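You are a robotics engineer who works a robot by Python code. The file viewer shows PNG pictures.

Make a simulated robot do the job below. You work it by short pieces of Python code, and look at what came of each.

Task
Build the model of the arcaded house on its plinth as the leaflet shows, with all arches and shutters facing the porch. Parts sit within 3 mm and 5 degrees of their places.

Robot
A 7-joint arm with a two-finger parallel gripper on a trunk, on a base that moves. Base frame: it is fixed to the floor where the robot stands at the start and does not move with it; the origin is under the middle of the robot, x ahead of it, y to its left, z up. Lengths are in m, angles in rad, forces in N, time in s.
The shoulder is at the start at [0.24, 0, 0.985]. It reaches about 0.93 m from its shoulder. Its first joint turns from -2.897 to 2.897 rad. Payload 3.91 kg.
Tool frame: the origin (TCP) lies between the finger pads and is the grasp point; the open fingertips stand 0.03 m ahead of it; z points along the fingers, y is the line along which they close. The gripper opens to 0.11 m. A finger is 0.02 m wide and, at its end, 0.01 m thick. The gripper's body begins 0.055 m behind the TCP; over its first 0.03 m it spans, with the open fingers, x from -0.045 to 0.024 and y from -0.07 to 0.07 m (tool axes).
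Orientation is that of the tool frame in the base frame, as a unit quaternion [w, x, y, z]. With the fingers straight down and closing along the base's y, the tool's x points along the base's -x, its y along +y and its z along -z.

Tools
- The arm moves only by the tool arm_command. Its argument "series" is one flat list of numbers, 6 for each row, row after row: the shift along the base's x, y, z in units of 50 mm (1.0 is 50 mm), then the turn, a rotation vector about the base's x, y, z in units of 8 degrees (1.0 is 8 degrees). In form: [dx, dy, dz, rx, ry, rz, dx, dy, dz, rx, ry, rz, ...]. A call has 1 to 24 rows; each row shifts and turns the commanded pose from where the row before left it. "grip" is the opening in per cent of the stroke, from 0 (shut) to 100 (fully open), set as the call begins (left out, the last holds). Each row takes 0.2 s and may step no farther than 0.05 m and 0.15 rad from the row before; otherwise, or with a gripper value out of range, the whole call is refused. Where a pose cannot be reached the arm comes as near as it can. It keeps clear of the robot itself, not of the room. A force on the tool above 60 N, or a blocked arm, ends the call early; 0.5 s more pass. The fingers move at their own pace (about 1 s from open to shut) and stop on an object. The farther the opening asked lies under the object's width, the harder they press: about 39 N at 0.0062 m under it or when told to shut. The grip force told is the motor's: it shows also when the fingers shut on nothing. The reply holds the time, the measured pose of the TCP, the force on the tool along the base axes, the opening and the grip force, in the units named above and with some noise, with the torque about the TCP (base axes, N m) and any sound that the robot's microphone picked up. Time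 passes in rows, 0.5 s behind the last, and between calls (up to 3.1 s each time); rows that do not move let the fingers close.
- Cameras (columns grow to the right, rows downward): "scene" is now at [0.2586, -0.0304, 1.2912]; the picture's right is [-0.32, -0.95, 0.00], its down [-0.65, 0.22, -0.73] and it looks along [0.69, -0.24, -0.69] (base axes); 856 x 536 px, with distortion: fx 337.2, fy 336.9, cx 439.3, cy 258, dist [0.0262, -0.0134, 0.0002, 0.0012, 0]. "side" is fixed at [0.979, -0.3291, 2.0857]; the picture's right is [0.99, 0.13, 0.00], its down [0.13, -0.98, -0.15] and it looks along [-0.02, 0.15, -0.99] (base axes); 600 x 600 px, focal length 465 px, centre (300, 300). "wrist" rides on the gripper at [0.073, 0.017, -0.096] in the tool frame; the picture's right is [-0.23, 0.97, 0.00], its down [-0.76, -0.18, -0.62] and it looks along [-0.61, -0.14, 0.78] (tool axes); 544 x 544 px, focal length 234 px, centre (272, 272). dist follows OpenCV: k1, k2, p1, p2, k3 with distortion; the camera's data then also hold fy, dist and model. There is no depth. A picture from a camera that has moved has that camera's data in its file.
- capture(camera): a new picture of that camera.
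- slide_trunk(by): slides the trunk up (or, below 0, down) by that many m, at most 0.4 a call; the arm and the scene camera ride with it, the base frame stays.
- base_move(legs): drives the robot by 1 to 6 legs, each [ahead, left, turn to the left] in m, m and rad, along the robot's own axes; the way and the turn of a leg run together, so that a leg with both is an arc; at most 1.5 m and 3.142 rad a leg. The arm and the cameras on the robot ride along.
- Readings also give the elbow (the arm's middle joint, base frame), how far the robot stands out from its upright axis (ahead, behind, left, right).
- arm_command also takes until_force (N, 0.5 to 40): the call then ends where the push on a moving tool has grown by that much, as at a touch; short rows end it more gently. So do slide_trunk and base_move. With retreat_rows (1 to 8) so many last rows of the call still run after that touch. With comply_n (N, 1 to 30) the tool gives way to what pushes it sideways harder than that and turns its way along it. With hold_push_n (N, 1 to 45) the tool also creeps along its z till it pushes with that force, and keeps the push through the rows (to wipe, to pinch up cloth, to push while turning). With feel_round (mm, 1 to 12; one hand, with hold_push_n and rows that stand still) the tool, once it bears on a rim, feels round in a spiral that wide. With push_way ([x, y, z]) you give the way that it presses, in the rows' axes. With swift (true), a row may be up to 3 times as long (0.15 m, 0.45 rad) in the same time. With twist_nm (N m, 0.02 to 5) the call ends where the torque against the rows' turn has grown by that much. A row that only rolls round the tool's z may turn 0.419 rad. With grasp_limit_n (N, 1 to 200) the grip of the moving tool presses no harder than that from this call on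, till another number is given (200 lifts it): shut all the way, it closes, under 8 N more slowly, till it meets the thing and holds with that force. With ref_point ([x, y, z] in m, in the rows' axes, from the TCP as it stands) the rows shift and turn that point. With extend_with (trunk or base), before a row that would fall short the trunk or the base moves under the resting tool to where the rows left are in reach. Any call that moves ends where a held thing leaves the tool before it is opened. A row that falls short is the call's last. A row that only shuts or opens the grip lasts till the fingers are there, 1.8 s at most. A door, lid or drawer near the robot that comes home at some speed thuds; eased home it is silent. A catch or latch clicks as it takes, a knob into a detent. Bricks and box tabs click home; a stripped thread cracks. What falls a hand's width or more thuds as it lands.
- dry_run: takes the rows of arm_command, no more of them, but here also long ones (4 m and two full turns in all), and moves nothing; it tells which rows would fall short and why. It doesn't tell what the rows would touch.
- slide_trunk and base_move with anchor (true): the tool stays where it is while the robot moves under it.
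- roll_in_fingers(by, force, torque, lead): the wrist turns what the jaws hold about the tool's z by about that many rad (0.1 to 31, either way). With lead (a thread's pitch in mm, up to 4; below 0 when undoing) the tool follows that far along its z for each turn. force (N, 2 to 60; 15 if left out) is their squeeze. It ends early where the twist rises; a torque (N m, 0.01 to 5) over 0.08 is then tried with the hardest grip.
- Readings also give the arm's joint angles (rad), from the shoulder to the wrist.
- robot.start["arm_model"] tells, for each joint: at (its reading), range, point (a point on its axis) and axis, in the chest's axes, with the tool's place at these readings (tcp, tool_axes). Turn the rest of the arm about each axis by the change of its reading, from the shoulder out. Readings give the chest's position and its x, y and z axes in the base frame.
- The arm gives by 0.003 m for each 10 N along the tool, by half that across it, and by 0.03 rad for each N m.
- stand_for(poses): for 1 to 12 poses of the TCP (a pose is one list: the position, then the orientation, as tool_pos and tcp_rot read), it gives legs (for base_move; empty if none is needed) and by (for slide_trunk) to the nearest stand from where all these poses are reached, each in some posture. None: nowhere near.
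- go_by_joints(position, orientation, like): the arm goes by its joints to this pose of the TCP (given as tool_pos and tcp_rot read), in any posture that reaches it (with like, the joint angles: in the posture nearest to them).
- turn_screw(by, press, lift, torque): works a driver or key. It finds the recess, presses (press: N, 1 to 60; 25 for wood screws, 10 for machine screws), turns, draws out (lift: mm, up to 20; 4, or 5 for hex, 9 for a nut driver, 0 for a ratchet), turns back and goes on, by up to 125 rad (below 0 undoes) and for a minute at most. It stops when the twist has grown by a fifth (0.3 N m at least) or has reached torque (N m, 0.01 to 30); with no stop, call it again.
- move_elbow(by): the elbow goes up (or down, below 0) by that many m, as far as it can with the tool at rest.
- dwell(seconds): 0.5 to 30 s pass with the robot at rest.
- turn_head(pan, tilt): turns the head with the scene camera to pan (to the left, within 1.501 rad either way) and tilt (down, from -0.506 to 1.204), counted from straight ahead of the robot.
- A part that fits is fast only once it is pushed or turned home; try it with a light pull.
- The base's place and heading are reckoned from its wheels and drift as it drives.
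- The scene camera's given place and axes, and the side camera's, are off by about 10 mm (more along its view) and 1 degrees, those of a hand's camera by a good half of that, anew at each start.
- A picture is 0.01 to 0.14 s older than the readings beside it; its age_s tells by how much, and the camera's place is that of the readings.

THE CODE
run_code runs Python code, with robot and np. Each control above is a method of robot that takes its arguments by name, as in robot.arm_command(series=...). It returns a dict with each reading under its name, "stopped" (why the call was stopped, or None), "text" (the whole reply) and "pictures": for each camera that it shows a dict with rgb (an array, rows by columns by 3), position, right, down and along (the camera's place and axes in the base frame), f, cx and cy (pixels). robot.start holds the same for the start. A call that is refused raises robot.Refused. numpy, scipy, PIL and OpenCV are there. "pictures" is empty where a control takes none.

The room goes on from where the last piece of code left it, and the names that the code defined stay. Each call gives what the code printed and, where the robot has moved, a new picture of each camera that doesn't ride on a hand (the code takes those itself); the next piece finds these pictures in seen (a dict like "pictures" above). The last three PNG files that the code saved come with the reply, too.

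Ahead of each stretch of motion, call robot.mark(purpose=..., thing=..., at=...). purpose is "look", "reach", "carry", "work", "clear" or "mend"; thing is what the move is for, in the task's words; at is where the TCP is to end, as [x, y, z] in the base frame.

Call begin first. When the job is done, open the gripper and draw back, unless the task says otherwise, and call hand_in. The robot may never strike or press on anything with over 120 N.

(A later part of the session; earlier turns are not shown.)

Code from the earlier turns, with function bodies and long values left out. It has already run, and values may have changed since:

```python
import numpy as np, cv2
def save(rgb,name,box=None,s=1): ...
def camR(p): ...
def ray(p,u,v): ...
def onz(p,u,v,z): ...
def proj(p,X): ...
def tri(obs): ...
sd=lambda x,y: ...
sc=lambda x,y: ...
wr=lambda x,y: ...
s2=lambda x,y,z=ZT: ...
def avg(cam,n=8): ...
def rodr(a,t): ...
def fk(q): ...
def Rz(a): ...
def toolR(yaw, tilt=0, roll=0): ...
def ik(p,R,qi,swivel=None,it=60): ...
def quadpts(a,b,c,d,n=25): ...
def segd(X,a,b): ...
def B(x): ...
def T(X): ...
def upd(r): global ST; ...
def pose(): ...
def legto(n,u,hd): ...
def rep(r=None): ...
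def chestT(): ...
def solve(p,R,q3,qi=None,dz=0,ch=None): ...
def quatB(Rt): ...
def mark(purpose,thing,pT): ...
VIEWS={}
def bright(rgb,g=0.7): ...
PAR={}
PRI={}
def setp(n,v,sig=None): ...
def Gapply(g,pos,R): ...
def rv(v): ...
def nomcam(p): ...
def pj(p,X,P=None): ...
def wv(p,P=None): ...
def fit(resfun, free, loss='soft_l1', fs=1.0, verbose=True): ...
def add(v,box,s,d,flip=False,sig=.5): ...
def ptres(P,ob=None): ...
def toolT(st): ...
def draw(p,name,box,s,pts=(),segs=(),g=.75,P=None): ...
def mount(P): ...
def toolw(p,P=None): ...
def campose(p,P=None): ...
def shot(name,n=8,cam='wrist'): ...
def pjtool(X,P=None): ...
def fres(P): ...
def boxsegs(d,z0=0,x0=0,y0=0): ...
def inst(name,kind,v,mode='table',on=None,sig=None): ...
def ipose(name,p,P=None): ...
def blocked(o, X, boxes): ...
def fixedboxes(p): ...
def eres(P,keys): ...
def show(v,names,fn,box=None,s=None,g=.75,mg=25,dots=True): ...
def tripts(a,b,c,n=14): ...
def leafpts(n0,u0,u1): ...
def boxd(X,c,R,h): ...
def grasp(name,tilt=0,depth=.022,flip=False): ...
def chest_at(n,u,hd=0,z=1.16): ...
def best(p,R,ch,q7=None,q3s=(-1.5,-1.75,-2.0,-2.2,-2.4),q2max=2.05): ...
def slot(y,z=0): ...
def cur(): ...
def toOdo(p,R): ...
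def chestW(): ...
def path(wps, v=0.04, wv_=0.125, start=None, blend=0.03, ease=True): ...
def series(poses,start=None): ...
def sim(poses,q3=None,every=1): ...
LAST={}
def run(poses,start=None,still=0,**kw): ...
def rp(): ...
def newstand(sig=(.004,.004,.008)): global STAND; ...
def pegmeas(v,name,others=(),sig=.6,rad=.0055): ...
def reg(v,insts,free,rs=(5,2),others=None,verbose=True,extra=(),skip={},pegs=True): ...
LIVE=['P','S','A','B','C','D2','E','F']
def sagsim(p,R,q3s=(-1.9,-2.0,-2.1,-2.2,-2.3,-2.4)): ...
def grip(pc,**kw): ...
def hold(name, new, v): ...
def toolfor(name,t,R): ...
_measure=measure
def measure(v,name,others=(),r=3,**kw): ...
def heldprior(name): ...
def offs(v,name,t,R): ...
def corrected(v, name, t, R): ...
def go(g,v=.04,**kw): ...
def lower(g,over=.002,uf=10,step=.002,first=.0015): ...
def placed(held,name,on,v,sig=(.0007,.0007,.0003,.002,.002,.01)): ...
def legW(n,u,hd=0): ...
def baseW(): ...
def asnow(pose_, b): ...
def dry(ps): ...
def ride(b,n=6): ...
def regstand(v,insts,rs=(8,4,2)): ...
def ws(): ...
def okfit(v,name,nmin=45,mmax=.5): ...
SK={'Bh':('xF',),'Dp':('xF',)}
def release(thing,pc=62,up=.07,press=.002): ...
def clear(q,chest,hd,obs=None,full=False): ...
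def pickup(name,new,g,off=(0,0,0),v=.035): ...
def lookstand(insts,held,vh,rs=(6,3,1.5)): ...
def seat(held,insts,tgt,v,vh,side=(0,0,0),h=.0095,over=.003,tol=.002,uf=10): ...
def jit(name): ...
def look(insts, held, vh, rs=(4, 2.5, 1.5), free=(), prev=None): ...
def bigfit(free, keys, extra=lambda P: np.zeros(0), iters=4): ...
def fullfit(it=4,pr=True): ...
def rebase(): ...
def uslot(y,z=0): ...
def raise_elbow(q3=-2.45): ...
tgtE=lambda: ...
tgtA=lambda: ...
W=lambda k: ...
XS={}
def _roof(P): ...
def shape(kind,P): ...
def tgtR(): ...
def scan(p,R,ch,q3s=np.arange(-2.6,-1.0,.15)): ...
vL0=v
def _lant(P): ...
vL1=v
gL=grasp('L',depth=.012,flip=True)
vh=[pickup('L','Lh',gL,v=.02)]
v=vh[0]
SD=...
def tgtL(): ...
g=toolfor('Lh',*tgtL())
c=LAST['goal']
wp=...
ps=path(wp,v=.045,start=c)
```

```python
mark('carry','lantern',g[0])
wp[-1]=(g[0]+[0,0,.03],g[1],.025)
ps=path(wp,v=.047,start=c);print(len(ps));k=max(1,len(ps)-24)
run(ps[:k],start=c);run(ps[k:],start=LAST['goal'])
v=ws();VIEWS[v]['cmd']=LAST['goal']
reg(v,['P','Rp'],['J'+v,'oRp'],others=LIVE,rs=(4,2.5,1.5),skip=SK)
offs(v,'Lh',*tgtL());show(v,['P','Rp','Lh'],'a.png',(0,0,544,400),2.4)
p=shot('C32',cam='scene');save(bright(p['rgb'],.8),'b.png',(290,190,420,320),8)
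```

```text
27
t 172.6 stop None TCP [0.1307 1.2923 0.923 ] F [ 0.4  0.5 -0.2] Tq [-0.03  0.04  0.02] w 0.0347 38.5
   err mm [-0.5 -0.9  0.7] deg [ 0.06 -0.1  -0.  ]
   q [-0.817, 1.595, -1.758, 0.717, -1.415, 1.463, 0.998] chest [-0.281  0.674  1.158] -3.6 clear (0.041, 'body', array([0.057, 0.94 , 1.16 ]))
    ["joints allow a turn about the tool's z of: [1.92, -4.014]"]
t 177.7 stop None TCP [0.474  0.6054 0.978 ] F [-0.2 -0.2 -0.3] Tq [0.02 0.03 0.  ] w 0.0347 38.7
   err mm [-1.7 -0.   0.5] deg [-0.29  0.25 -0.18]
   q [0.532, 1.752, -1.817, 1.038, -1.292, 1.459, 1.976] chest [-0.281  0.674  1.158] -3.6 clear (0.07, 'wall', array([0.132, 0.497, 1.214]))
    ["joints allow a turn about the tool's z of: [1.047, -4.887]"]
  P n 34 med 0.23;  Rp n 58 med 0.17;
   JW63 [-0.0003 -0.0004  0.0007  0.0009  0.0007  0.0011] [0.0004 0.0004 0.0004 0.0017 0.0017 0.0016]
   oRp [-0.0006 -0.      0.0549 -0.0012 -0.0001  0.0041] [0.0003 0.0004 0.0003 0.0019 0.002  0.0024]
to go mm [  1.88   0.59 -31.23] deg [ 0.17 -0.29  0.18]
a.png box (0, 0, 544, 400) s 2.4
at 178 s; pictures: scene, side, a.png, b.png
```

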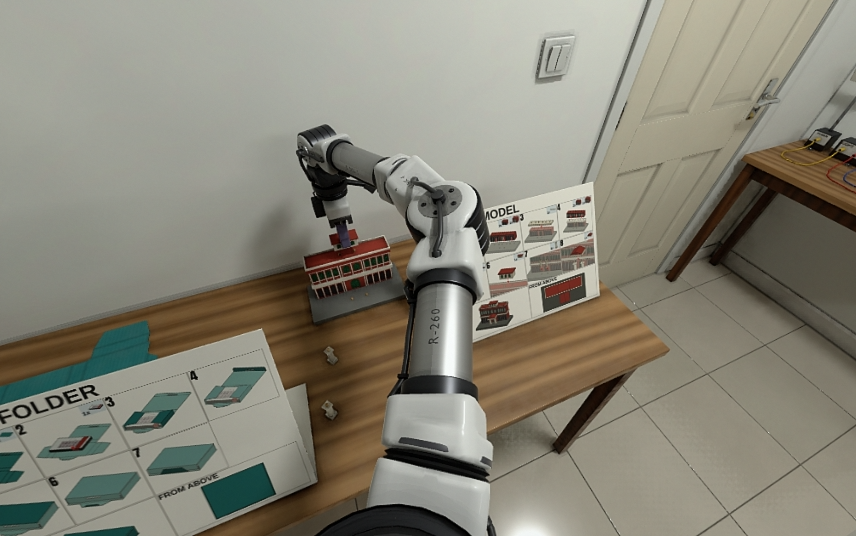

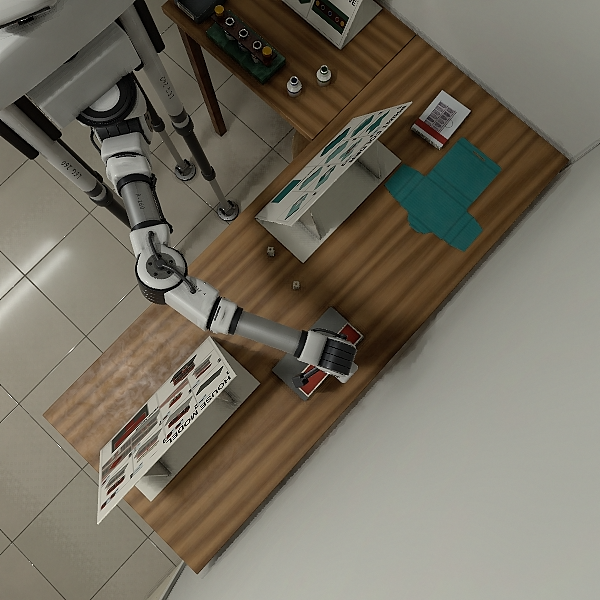

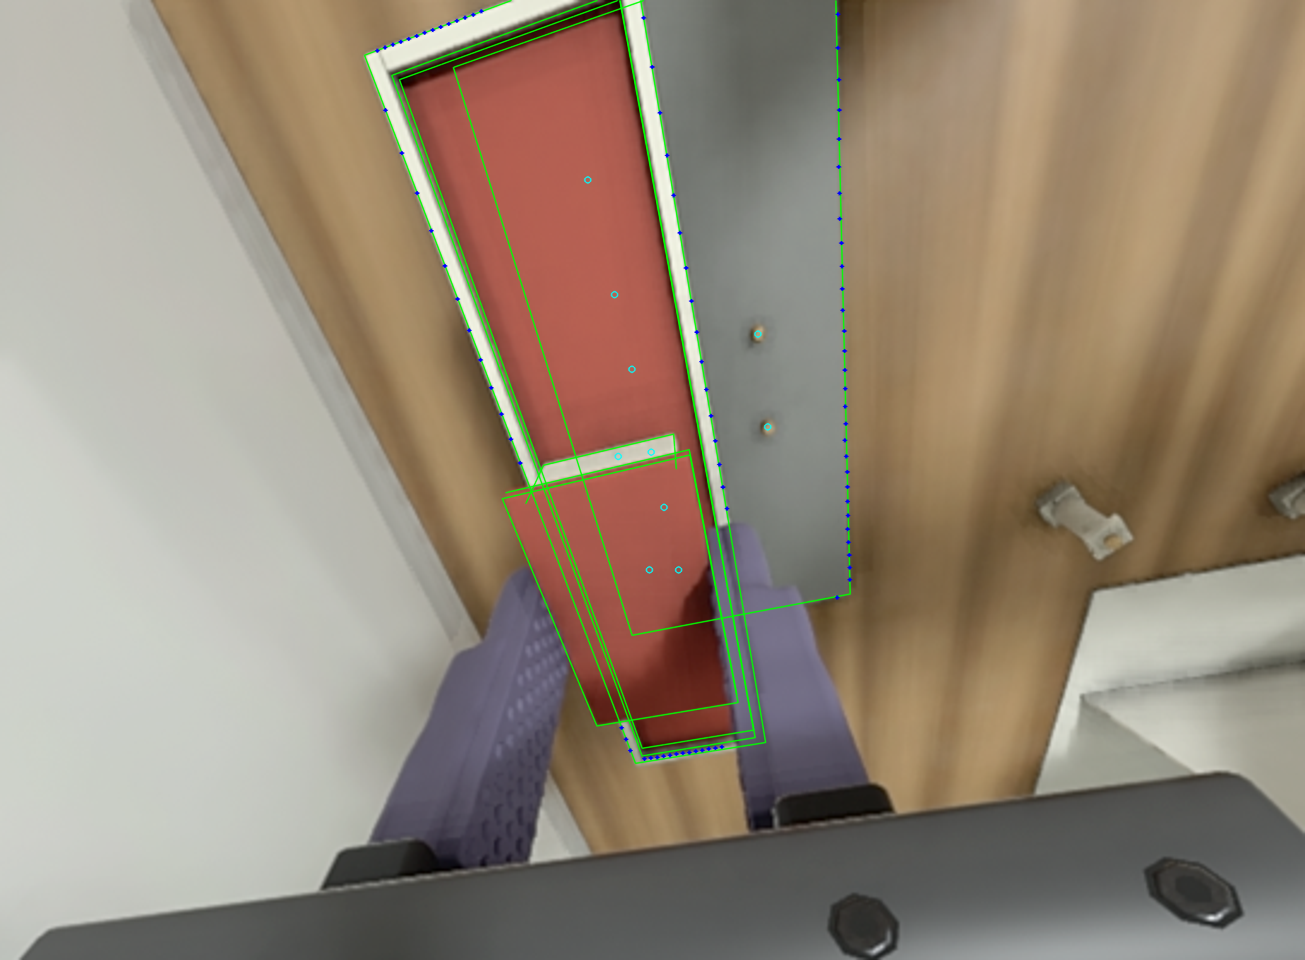

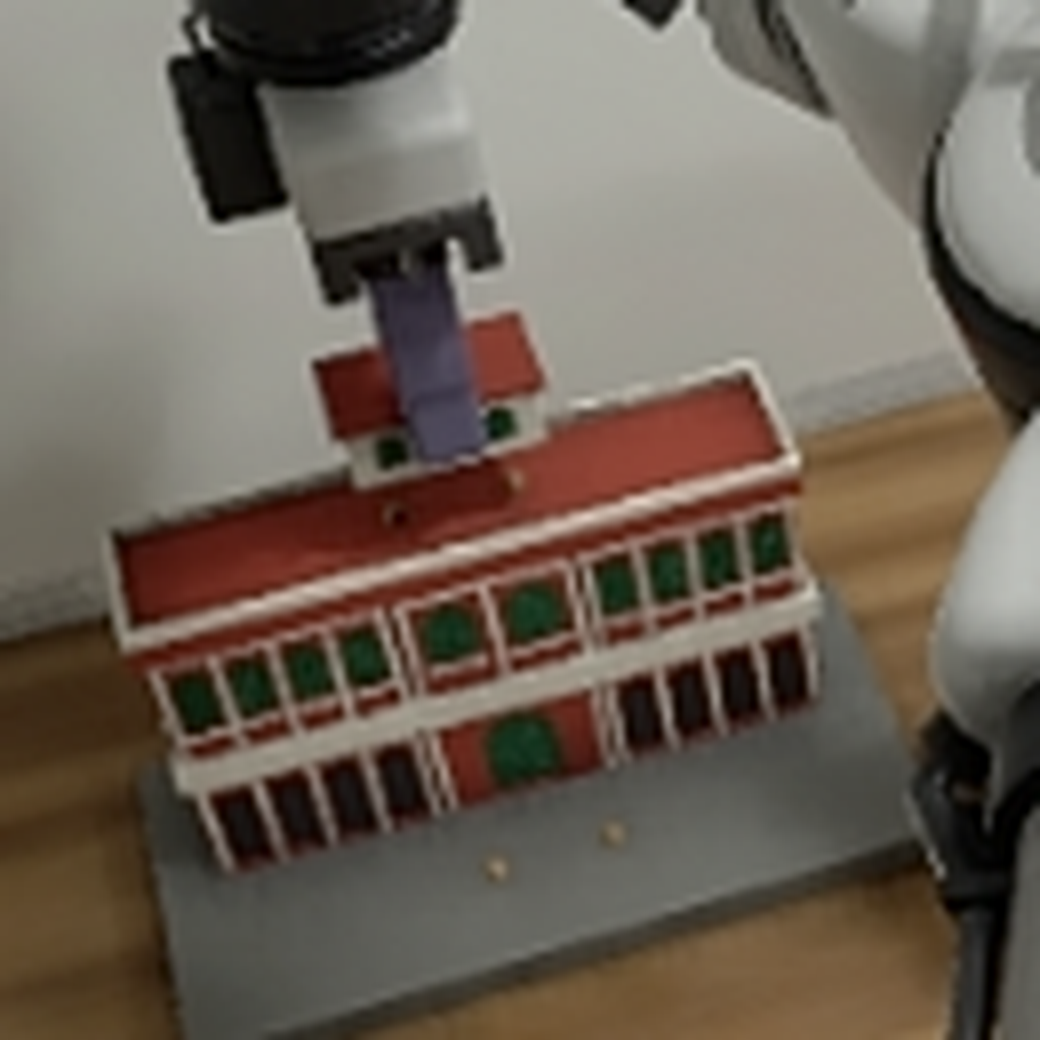

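```python
def look2(insts,rs=(3,2,1.5),free=()):
    v=ws();p=VIEWS[v];p['cmd']=LAST['goal'];reg(v,insts,['J'+v]+list(free),others=LIVE,rs=rs,skip=SK);return v
t,R=tgtL();mark('carry','lantern',toolfor('Lh',t,R)[0])
go(corrected(v,'Lh',t+[0,0,.0095],R),v=.012)
v=look2(['P','Rp']);d,r_,_=offs(v,'Lh',*tgtL())
if np.abs(d[:2]).max()<.002:
    r=lower(corrected(v,'Lh',*tgtL()),over=.003,uf=8);print(r['stopped'])
    v=look2(['P','Rp']);offs(v,'Lh',*tgtL())
show(v,['Rp','Lh'],'a.png',(0,0,544,400),2.4)
p=shot('C33',cam='scene');save(bright(p['rgb'],.8),'b.png',(290,190,420,320),8)
```

```text
to go mm [  1.88   0.59 -21.73] deg [ 0.17 -0.29  0.18]
t 179.0 stop None TCP [0.4775 0.6063 0.9564] F [ 0.3  0.6 -0.6] Tq [ 0.01 -0.05  0.  ] w 0.0347 38.8
   err mm [0.1 0.4 0.6] deg [-0.17 -0.13 -0.2 ]
   q [0.531, 1.721, -1.831, 1.038, -1.309, 1.419, 1.976] chest [-0.281  0.675  1.158] -3.6 clear (0.068, 'wall', array([0.134, 0.496, 1.203]))
    ["joints allow a turn about the tool's z of: [1.047, -4.887]"]
  P n 34 med 0.26;  Rp n 49 med 0.28;
   JW64 [-0.001  -0.0002 -0.0008 -0.0016  0.0032  0.0003] [0.0001 0.0002 0.0002 0.0015 0.0011 0.0012]
to go mm [-1.23 -0.67 -8.11] deg [0.01 0.23 0.07]
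to go mm [-1.23 -0.67 -8.11] deg [0.01 0.23 0.07]
t 180.5 stop None TCP [0.477  0.6046 0.9474] F [0.2 0.1 4.9] Tq [-0.14 -0.04  0.01] w 0.0347 39.0
   err mm [ 0.6 -0.6  2.7] deg [-0.08 -0.16 -0.27]
   q [0.527, 1.709, -1.836, 1.031, -1.312, 1.415, 1.972] chest [-0.282  0.675  1.158] -3.6 clear (0.069, 'wall', array([0.134, 0.497, 1.199]))
    ["joints allow a turn about the tool's z of: [1.047, -4.887]"]
None
  P n 33 med 0.25;  Rp n 34 med 0.18;
   JW65 [-0.0015  0.0008  0.0007 -0.0002  0.0024 -0.0002] [0.0001 0.0002 0.0002 0.0017 0.0012 0.0011]
to go mm [-0.14 -0.1  -0.68] deg [-0.17  0.08  0.1 ]
a.png box (0, 0, 544, 400) s 2.4
at 181 s; pictures: scene, side, a.png, b.png
```

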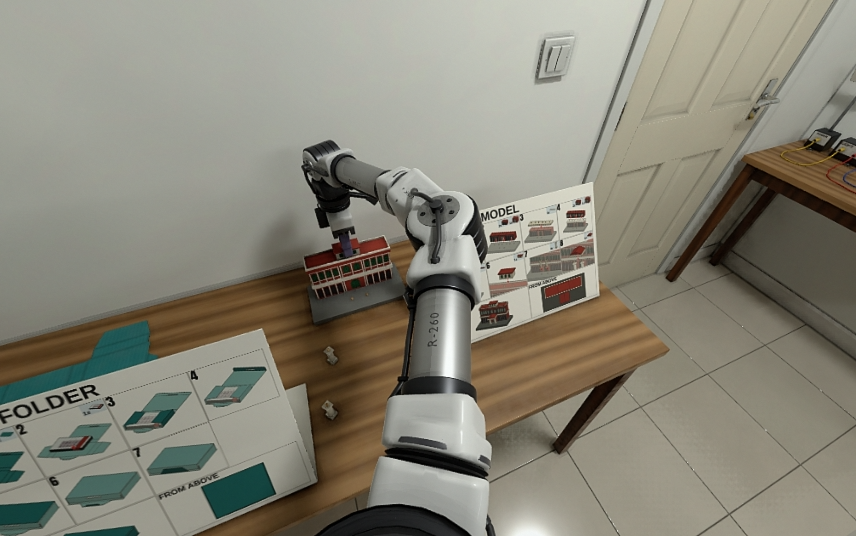

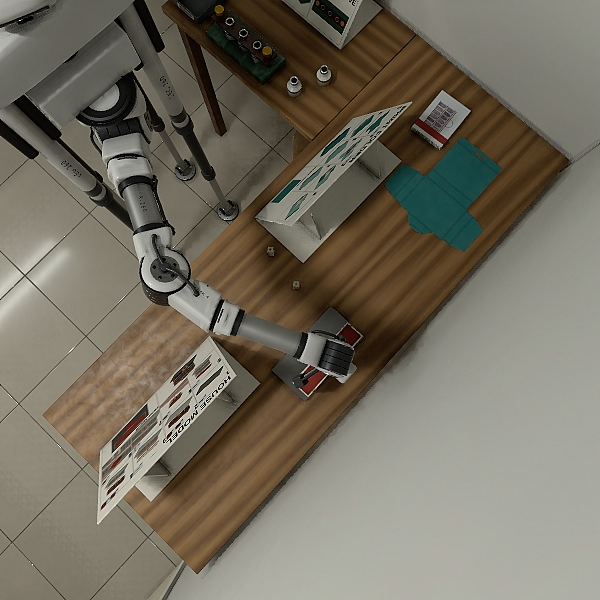

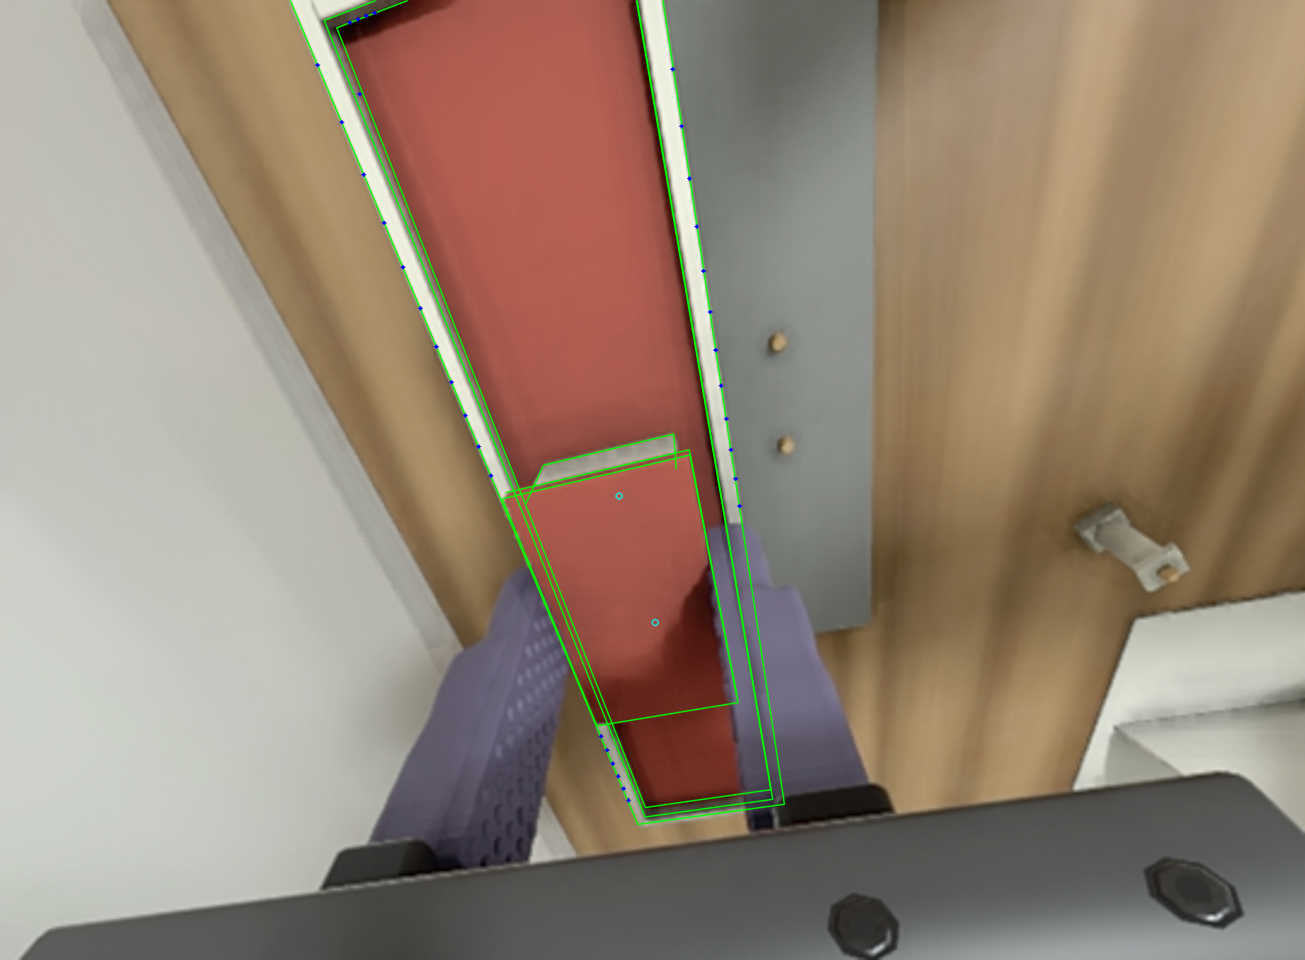

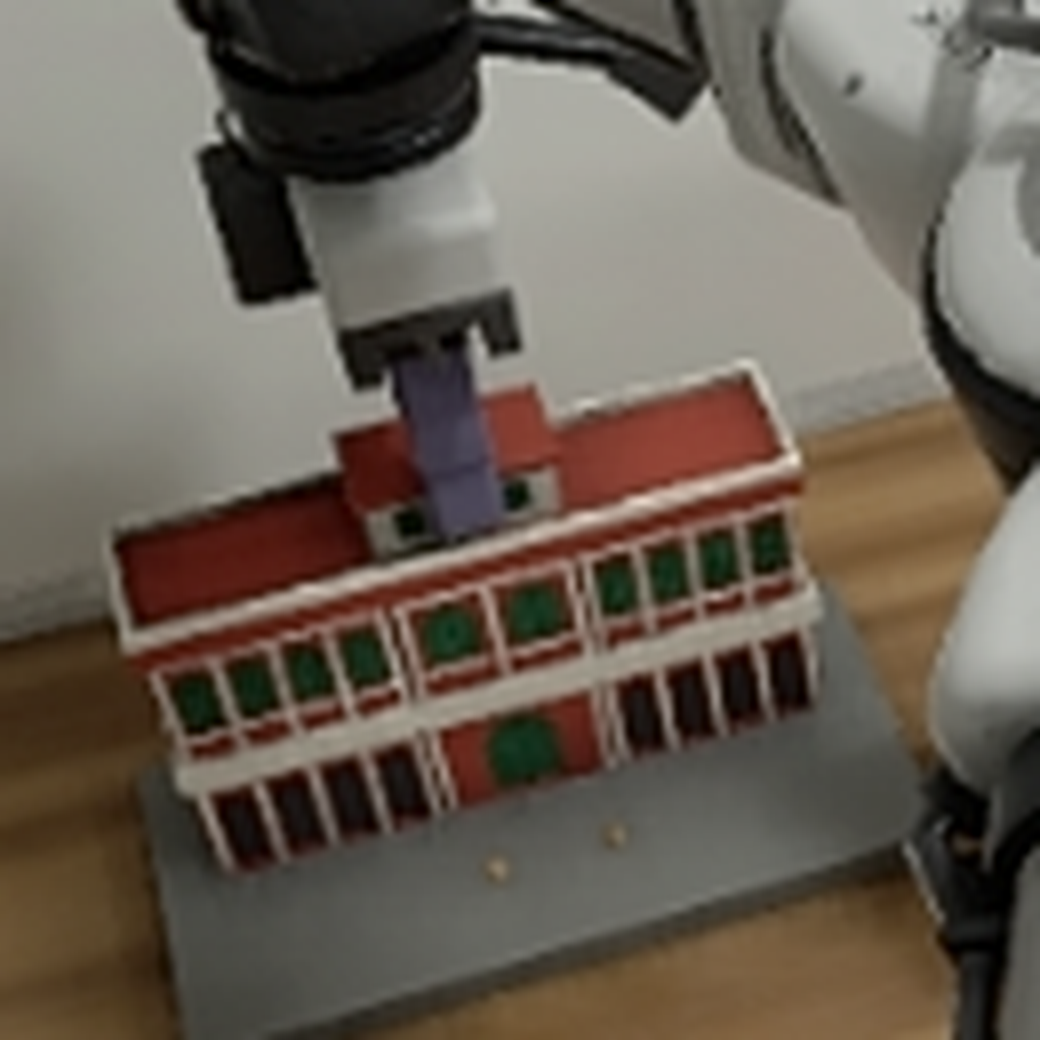

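```python
save(bright(VIEWS['W56']['rgb'],.8),'a.png',(0,30,150,140),8)
save(bright(VIEWS['W56']['rgb'],.7),'b.png',(414,155,544,275),9)
save(bright(VIEWS['W57']['rgb'],.7),'c.png',(434,175,544,305),9)
for z in(.820,.8235,.826):
    cs=np.array([onz(W('W56'),a/2.4,b/2.4,z) for a,b in[(45,117),(28,214),(138,294),(166,209)]]);print(z,cs[:,:2].round(4).tolist(),cs.mean(0).round(4),[np.linalg.norm(cs[i]-cs[i-1]).round(4) for i in range(4)],np.degrees(np.arctan2(*(cs[0]-cs[3]+cs[1]-cs[2])[1::-1])))
```

```text
0.82 [[0.288, 0.7028], [0.2799, 0.715], [0.2672, 0.7068], [0.2753, 0.694]] [0.2776 0.7046 0.82  ] [np.float64(0.0155), np.float64(0.0146), np.float64(0.0152), np.float64(0.0151)] 33.82444307483463
0.8235 [[0.287, 0.7002], [0.2792, 0.712], [0.2668, 0.704], [0.2747, 0.6916]] [0.2769 0.702  0.8235] [np.float64(0.015), np.float64(0.0141), np.float64(0.0147), np.float64(0.0146)] 33.824443074834804
0.826 [[0.2863, 0.6984], [0.2786, 0.7098], [0.2666, 0.7021], [0.2742, 0.69]] [0.2764 0.7001 0.826 ] [np.float64(0.0147), np.float64(0.0138), np.float64(0.0143), np.float64(0.0143)] 33.824443074834655
at 181 s; pictures: a.png, b.png, c.png
```

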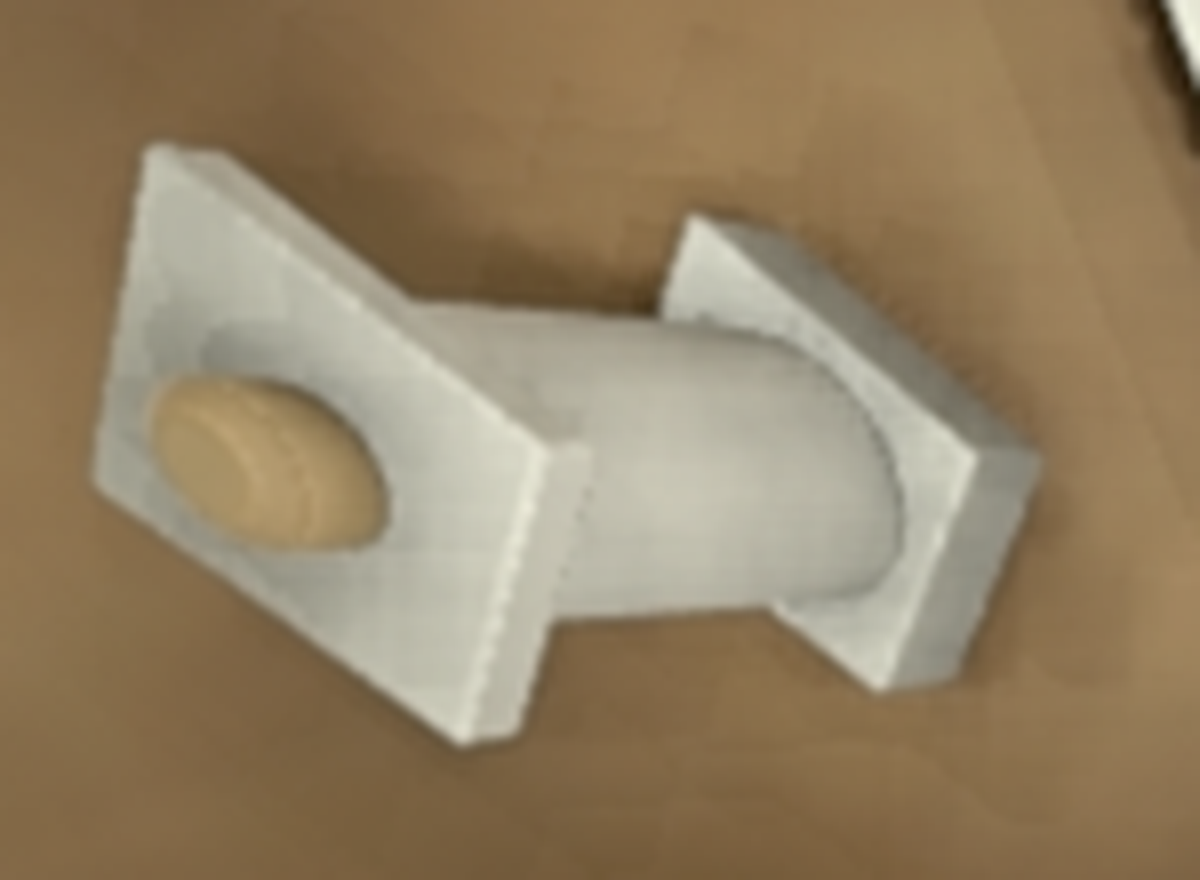

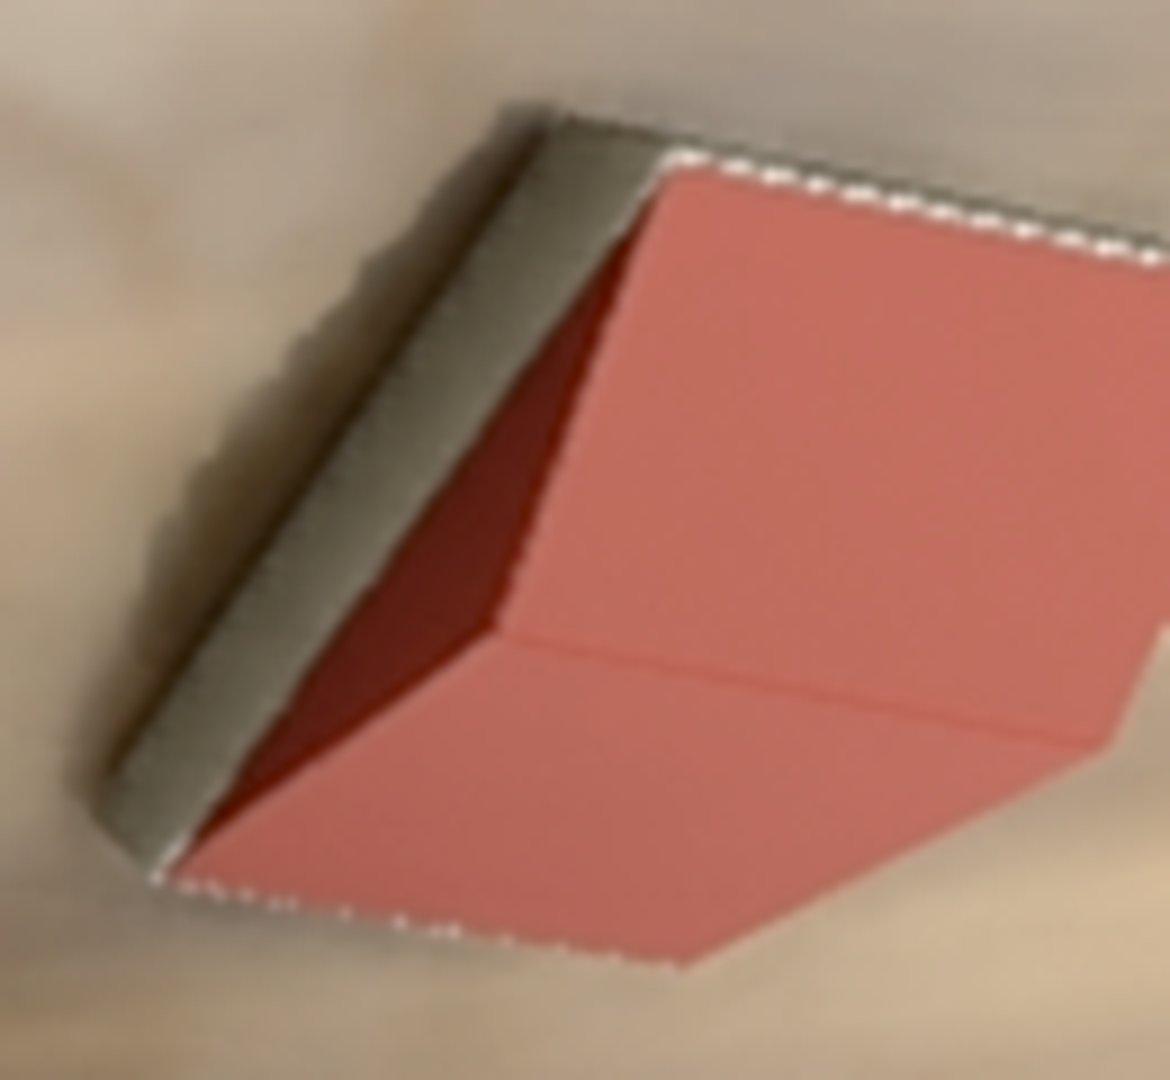

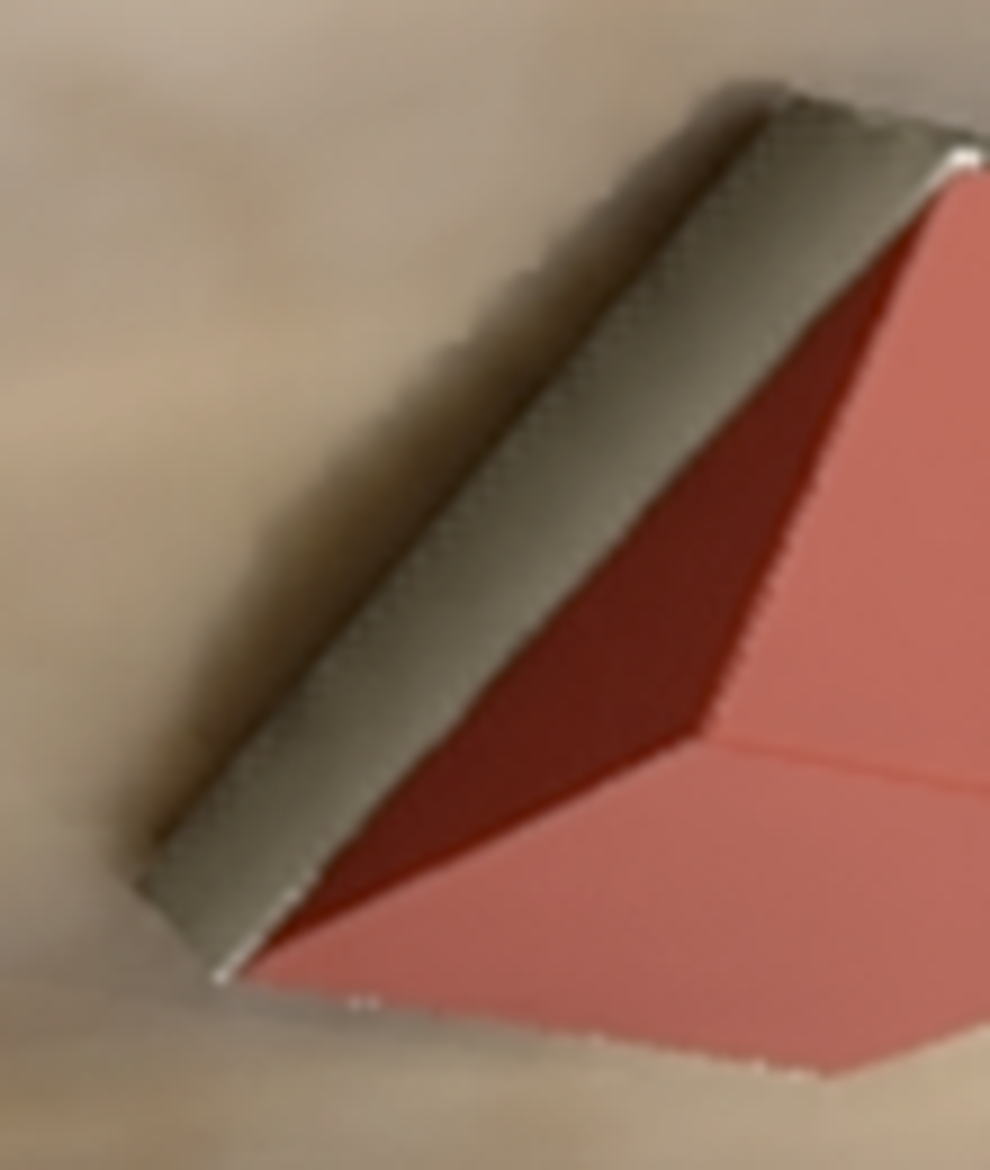

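```python
w=W('W56')
print([onz(w,*u,.7785).round(4) for u in[(476.2,167.2),(424.6,245)]])
for z in(.7865,.7885): print([onz(w,*u,z).round(4) for u in[(488.7,171.7),(431.2,252.8),(490.3,262.6)]])
for z in(.798,.802): print([onz(w,*u,z).round(4) for u in[(469.2,225),(537.1,237.8)]])
def _col(P):
    d=P['d_col'];x=P['colx'];c=boxsegs([d[0],d[0],x[0]],z0=d[2]-x[0]);b=boxsegs([d[0],d[0],x[1]]);segs={}
    for k,s in c.items():
        if k[0]=='t': segs[k]=s
        if k[0]=='b': segs['m'+k[1]]=s
    for k,s in b.items():
        if k[0]=='t': segs['k'+k[1]]=s
        if k[0]=='b': segs[k]=s
    return segs,{'peg':(0,0,d[2]+P['pegs'][5])},[(np.array([0,0,d[2]-x[0]/2]),np.array([d[0],d[0],x[0]])/2),(np.array([0,0,x[1]/2]),np.array([d[0],d[0],x[1]])/2),(np.array([0,0,d[2]/2]),np.array([.0052,.0052,d[2]/2])),(np.array([0,0,d[2]+.003]),np.array([.0028,.0028,.003]))]
XS['col']=_col;setp('d_col',[.015,.015,.045],[.001,.001,.001]);setp('colx',[.003,.005],[.001,.001])
inst('K2','col',[.277,.702,np.radians(33.8)]);LIVE.append('K2')
LIVE.remove('L') if 'L' in LIVE else None
vs=['W56','W57','W54','W59','W65','W46']
for r in(2.5,1.5,1.2):
    for vv in vs: measure(vv,'K2',[],r=r,step=2);pegmeas(vv,'K2',[])
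    SD=fit(lambda P:eres(P,[(x,'K2') for x in vs]),['oK2',('d_col',[0,2]),'colx'],loss='cauchy')
for k in SD: print(k,PAR[k],SD[k])
show('W56',['K2'],'a.png');show('W59',['K2'],'b.png')
save(bright(VIEWS['W1']['rgb'],.8),'c.png',(484,0,544,180),6)
for k,p in VIEWS.items():
    X=np.array([.161,.724,.8]);u=pj(p,X)[0];o=campose(p)[0];H,Wd=p['rgb'].shape[:2]
    if 0<u[0]<Wd and 0<u[1]<H and (X-o)@campose(p)[1][:,2]>0 and np.linalg.norm(o-X)<.55: print(k,u.round(0),np.linalg.norm(o-X).round(2),end=' | ')
```

```text
[array([0.1912, 0.5126, 0.7785]), array([0.1408, 0.5348, 0.7785])]
[array([0.1902, 0.5108, 0.7865]), array([0.1389, 0.5339, 0.7865]), array([0.1191, 0.4902, 0.7865])]
[array([0.1911, 0.5124, 0.7885]), array([0.1405, 0.5352, 0.7885]), array([0.1211, 0.4921, 0.7885])]
[array([0.1643, 0.5219, 0.798 ]), array([0.1444, 0.4783, 0.798 ])]
[array([0.1671, 0.5249, 0.802 ]), array([0.1478, 0.4827, 0.802 ])]
oK2 [0.2769 0.702  0.5926] [0.     0.0001 0.0046]
d_col [0.015 0.015 0.045] [0.0001 0.0001]
colx [0.0033 0.0073] [0.0001 0.0001]
a.png box (0, 21, 155, 148) s 7
b.png box (432, 190, 536, 281) s 11
W0 [300. 299.] 0.52 | W29 [ 96. 389.] 0.37 | W30 [ 73. 425.] 0.35 | W56 [170. 290.] 0.19 | W57 [147. 326.] 0.17 |
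at 181 s; pictures: a.png, b.png, c.png
```

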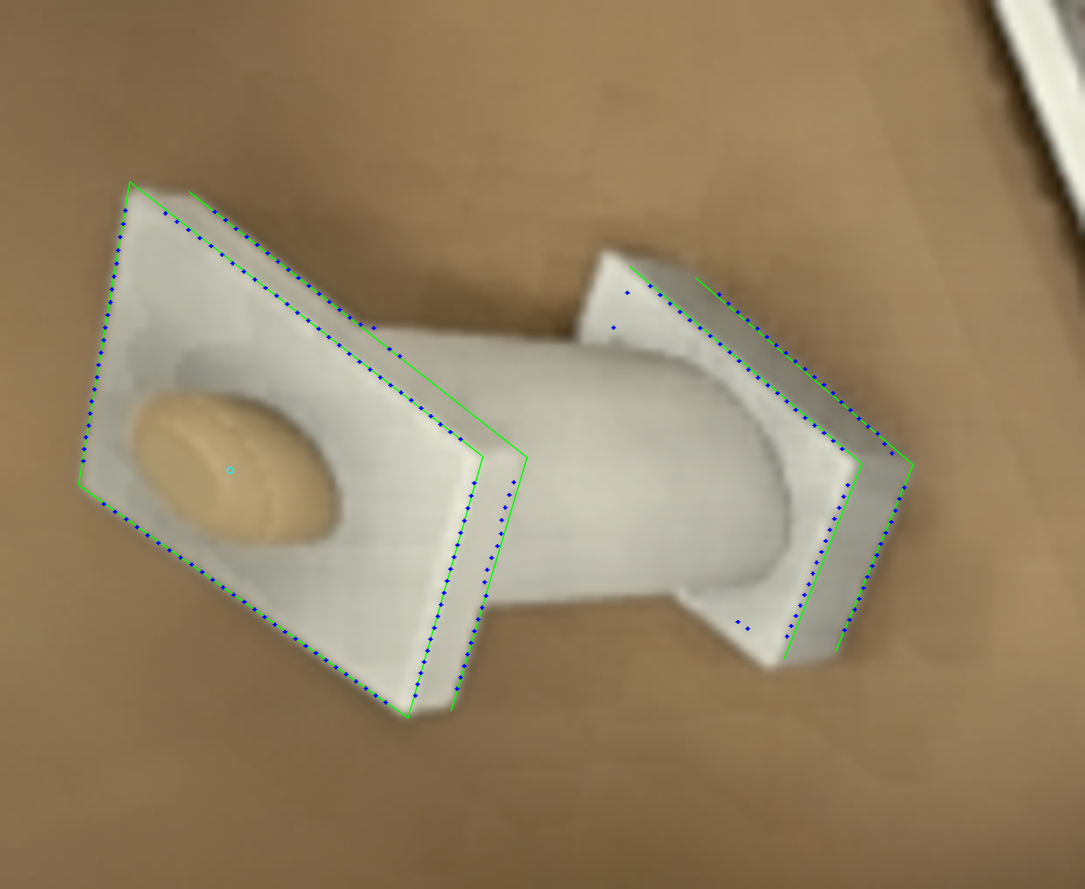

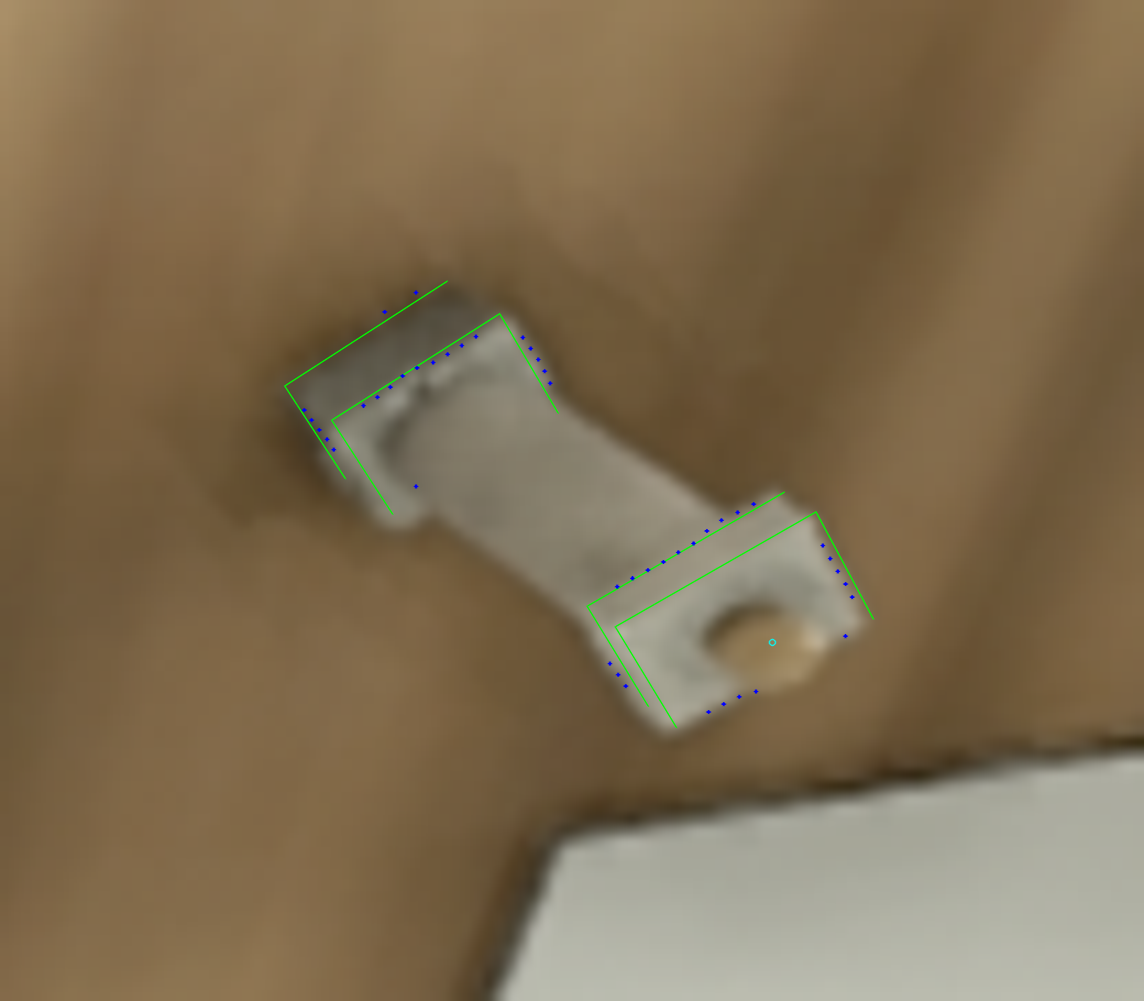

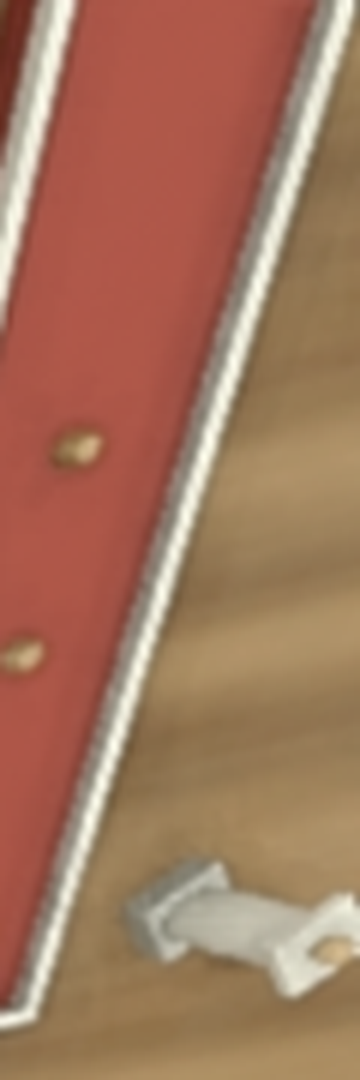

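```python
def _col(P):
    d=P['d_col'];x=P['colx'];c=boxsegs([d[0],d[0],x[0]],z0=d[2]-x[0]);b=boxsegs([d[1],d[1],x[1]]);segs={}
    for k,s in c.items():
        if k[0]=='t': segs[k]=s
        if k[0]=='b': segs['m'+k[1]]=s
    for k,s in b.items():
        if k[0]=='t': segs['k'+k[1]]=s
        if k[0]=='b': segs[k]=s
    return segs,{'peg':(0,0,d[2]+P['pegs'][5])},[(np.array([0,0,d[2]-x[0]/2]),np.array([d[0],d[0],x[0]])/2),(np.array([0,0,x[1]/2]),np.array([d[1],d[1],x[1]])/2),(np.array([0,0,d[2]/2]),np.array([.0055,.0055,d[2]/2])),(np.array([0,0,d[2]+.003]),np.array([.0028,.0028,.003]))]
XS['col']=_col;setp('d_col',[.015,.017,.045],[.001,.001,.0005]);setp('colx',[.003,.006],[.001,.001])
vs=['W56','W57','W46']
for r in(3,2,1.2):
    for vv in vs: measure(vv,'K2',[],r=r,step=2);pegmeas(vv,'K2',[])
    SD=fit(lambda P:eres(P,[(x,'K2') for x in vs]),['oK2','d_col','colx','JW56','JW57'],loss='cauchy')
for k in SD: print(k,PAR[k],SD[k])
show('W56',['K2'],'a.png')
def _porch(P):
    d=P['d_porch'];h=P['porchx'][0];segs=boxsegs([d[0],d[1],h]);a,b=d[0]/2,d[1]/2-P['porchx'][1]
    segs['ridge']=((-a,0,d[2]),(a,0,d[2]))
    for nm,x in(('F',-a),('B',a)):
        segs['g'+nm+'R']=((x,-b,h),(x,0,d[2]));segs['g'+nm+'L']=((x,b,h),(x,0,d[2]))
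    bx=[(np.array([0,0,h/2]),np.array([d[0],d[1],h])/2)];N=8
    for i in range(1,N): zz=h+(d[2]-h)*i/N;bx.append((np.array([0,0,zz/2]),np.array([a,b*(1-i/N),zz/2])))
    return segs,{},bx
XS['porch']=_porch;setp('d_porch',[.0475,.056,.0215],[.002,.002,.002]);setp('porchx',[.01,.0005],[.001,.0005])
inst('G','porch',[.156,.5022,np.radians(65.8)]);LIVE.append('G');SK['G']=SK['Gh']=SK['Gp']=('ridge',)
vs=['W56','W57','W15','W46','W1']
for r in(3,2,1.2):
    for vv in vs: measure(vv,'G',[],r=r,step=2,skip=SK['G'])
    SD=fit(lambda P:eres(P,[(x,'G') for x in vs]),['oG','d_porch','porchx'],loss='cauchy')
for k in SD: print(k,PAR[k],SD[k])
show('W56',['G'],'b.png');show('W15',['G'],'c.png')
Xp=np.array([.2215,.11,.83]);nrm=np.array([-np.cos(np.radians(30)),0,np.sin(np.radians(30))])
for k,p in VIEWS.items():
    u=pj(p,np.array([Xp,Xp+[0,.01,0],Xp+[.005,0,.00866]]));o=campose(p)[0];H,Wd=p['rgb'].shape[:2]
    if 0<u[0,0]<Wd and 0<u[0,1]<H and (Xp-o)@campose(p)[1][:,2]>0 and (o-Xp)@nrm>0: print(k,u[0].round(0),np.linalg.norm(u[1:]-u[0],axis=1).round(1),end=' | ')
```

```text
oK2 [0.2769 0.7019 0.5953] [0.0004 0.0002 0.0054]
d_col [0.0153 0.0176 0.0437] [0.0001 0.0001 0.0003]
colx [0.0034 0.0055] [0.0001 0.0002]
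JW56 [-0.001  -0.0011  0.0011 -0.0014  0.001  -0.    ] [0.0004 0.0004 0.0006 0.0019 0.0018 0.0019]
JW57 [-0.0001 -0.0004 -0.001  -0.0008  0.0004 -0.0004] [0.0004 0.0005 0.0006 0.002  0.0019 0.0019]
a.png box (0, 22, 156, 148) s 7
oG [0.1555 0.5012 1.1442] [0.0001 0.0001 0.0025]
d_porch [0.0485 0.0565 0.0201] [0.0002 0.0001 0.0001]
porchx [0.0086 0.0008] [0.0001 0.0003]
b.png box (396, 141, 544, 286) s 8
c.png box (67, 228, 173, 326) s 11
W1 [127. 217.] [5.8 5.4] | C0 [650. 270.] [5.7 5.1] | C1 [501. 295.] [5.2 5.1] | S0 [125. 435.] [4.  1.9] | C2 [490. 347.] [4.4 4.1] | S7 [125. 435.] [4.  1.9] | C10 [512. 377.] [4.7 4.3] | C20 [591. 294.] [3.5 3.7] | C21 [632. 335.] [3.9 4. ] | C22 [632. 334.] [3.9 4. ] | C23 [632. 334.] [3.9 4. ] | W48 [426. 429.] [3.  9.9] | W49 [441. 466.] [ 3.  11.9] | C30 [570. 287.] [3.4 3.7] | S30 [125. 435.] [4.  1.9] | C31 [570. 287.] [3.4 3.7] | S31 [125. 435.] [4.  1.9] | C32 [570. 287.] [3.4 3.7] | C33 [570. 287.] [3.4 3.7] |
at 181 s; pictures: a.png, b.png, c.png
```

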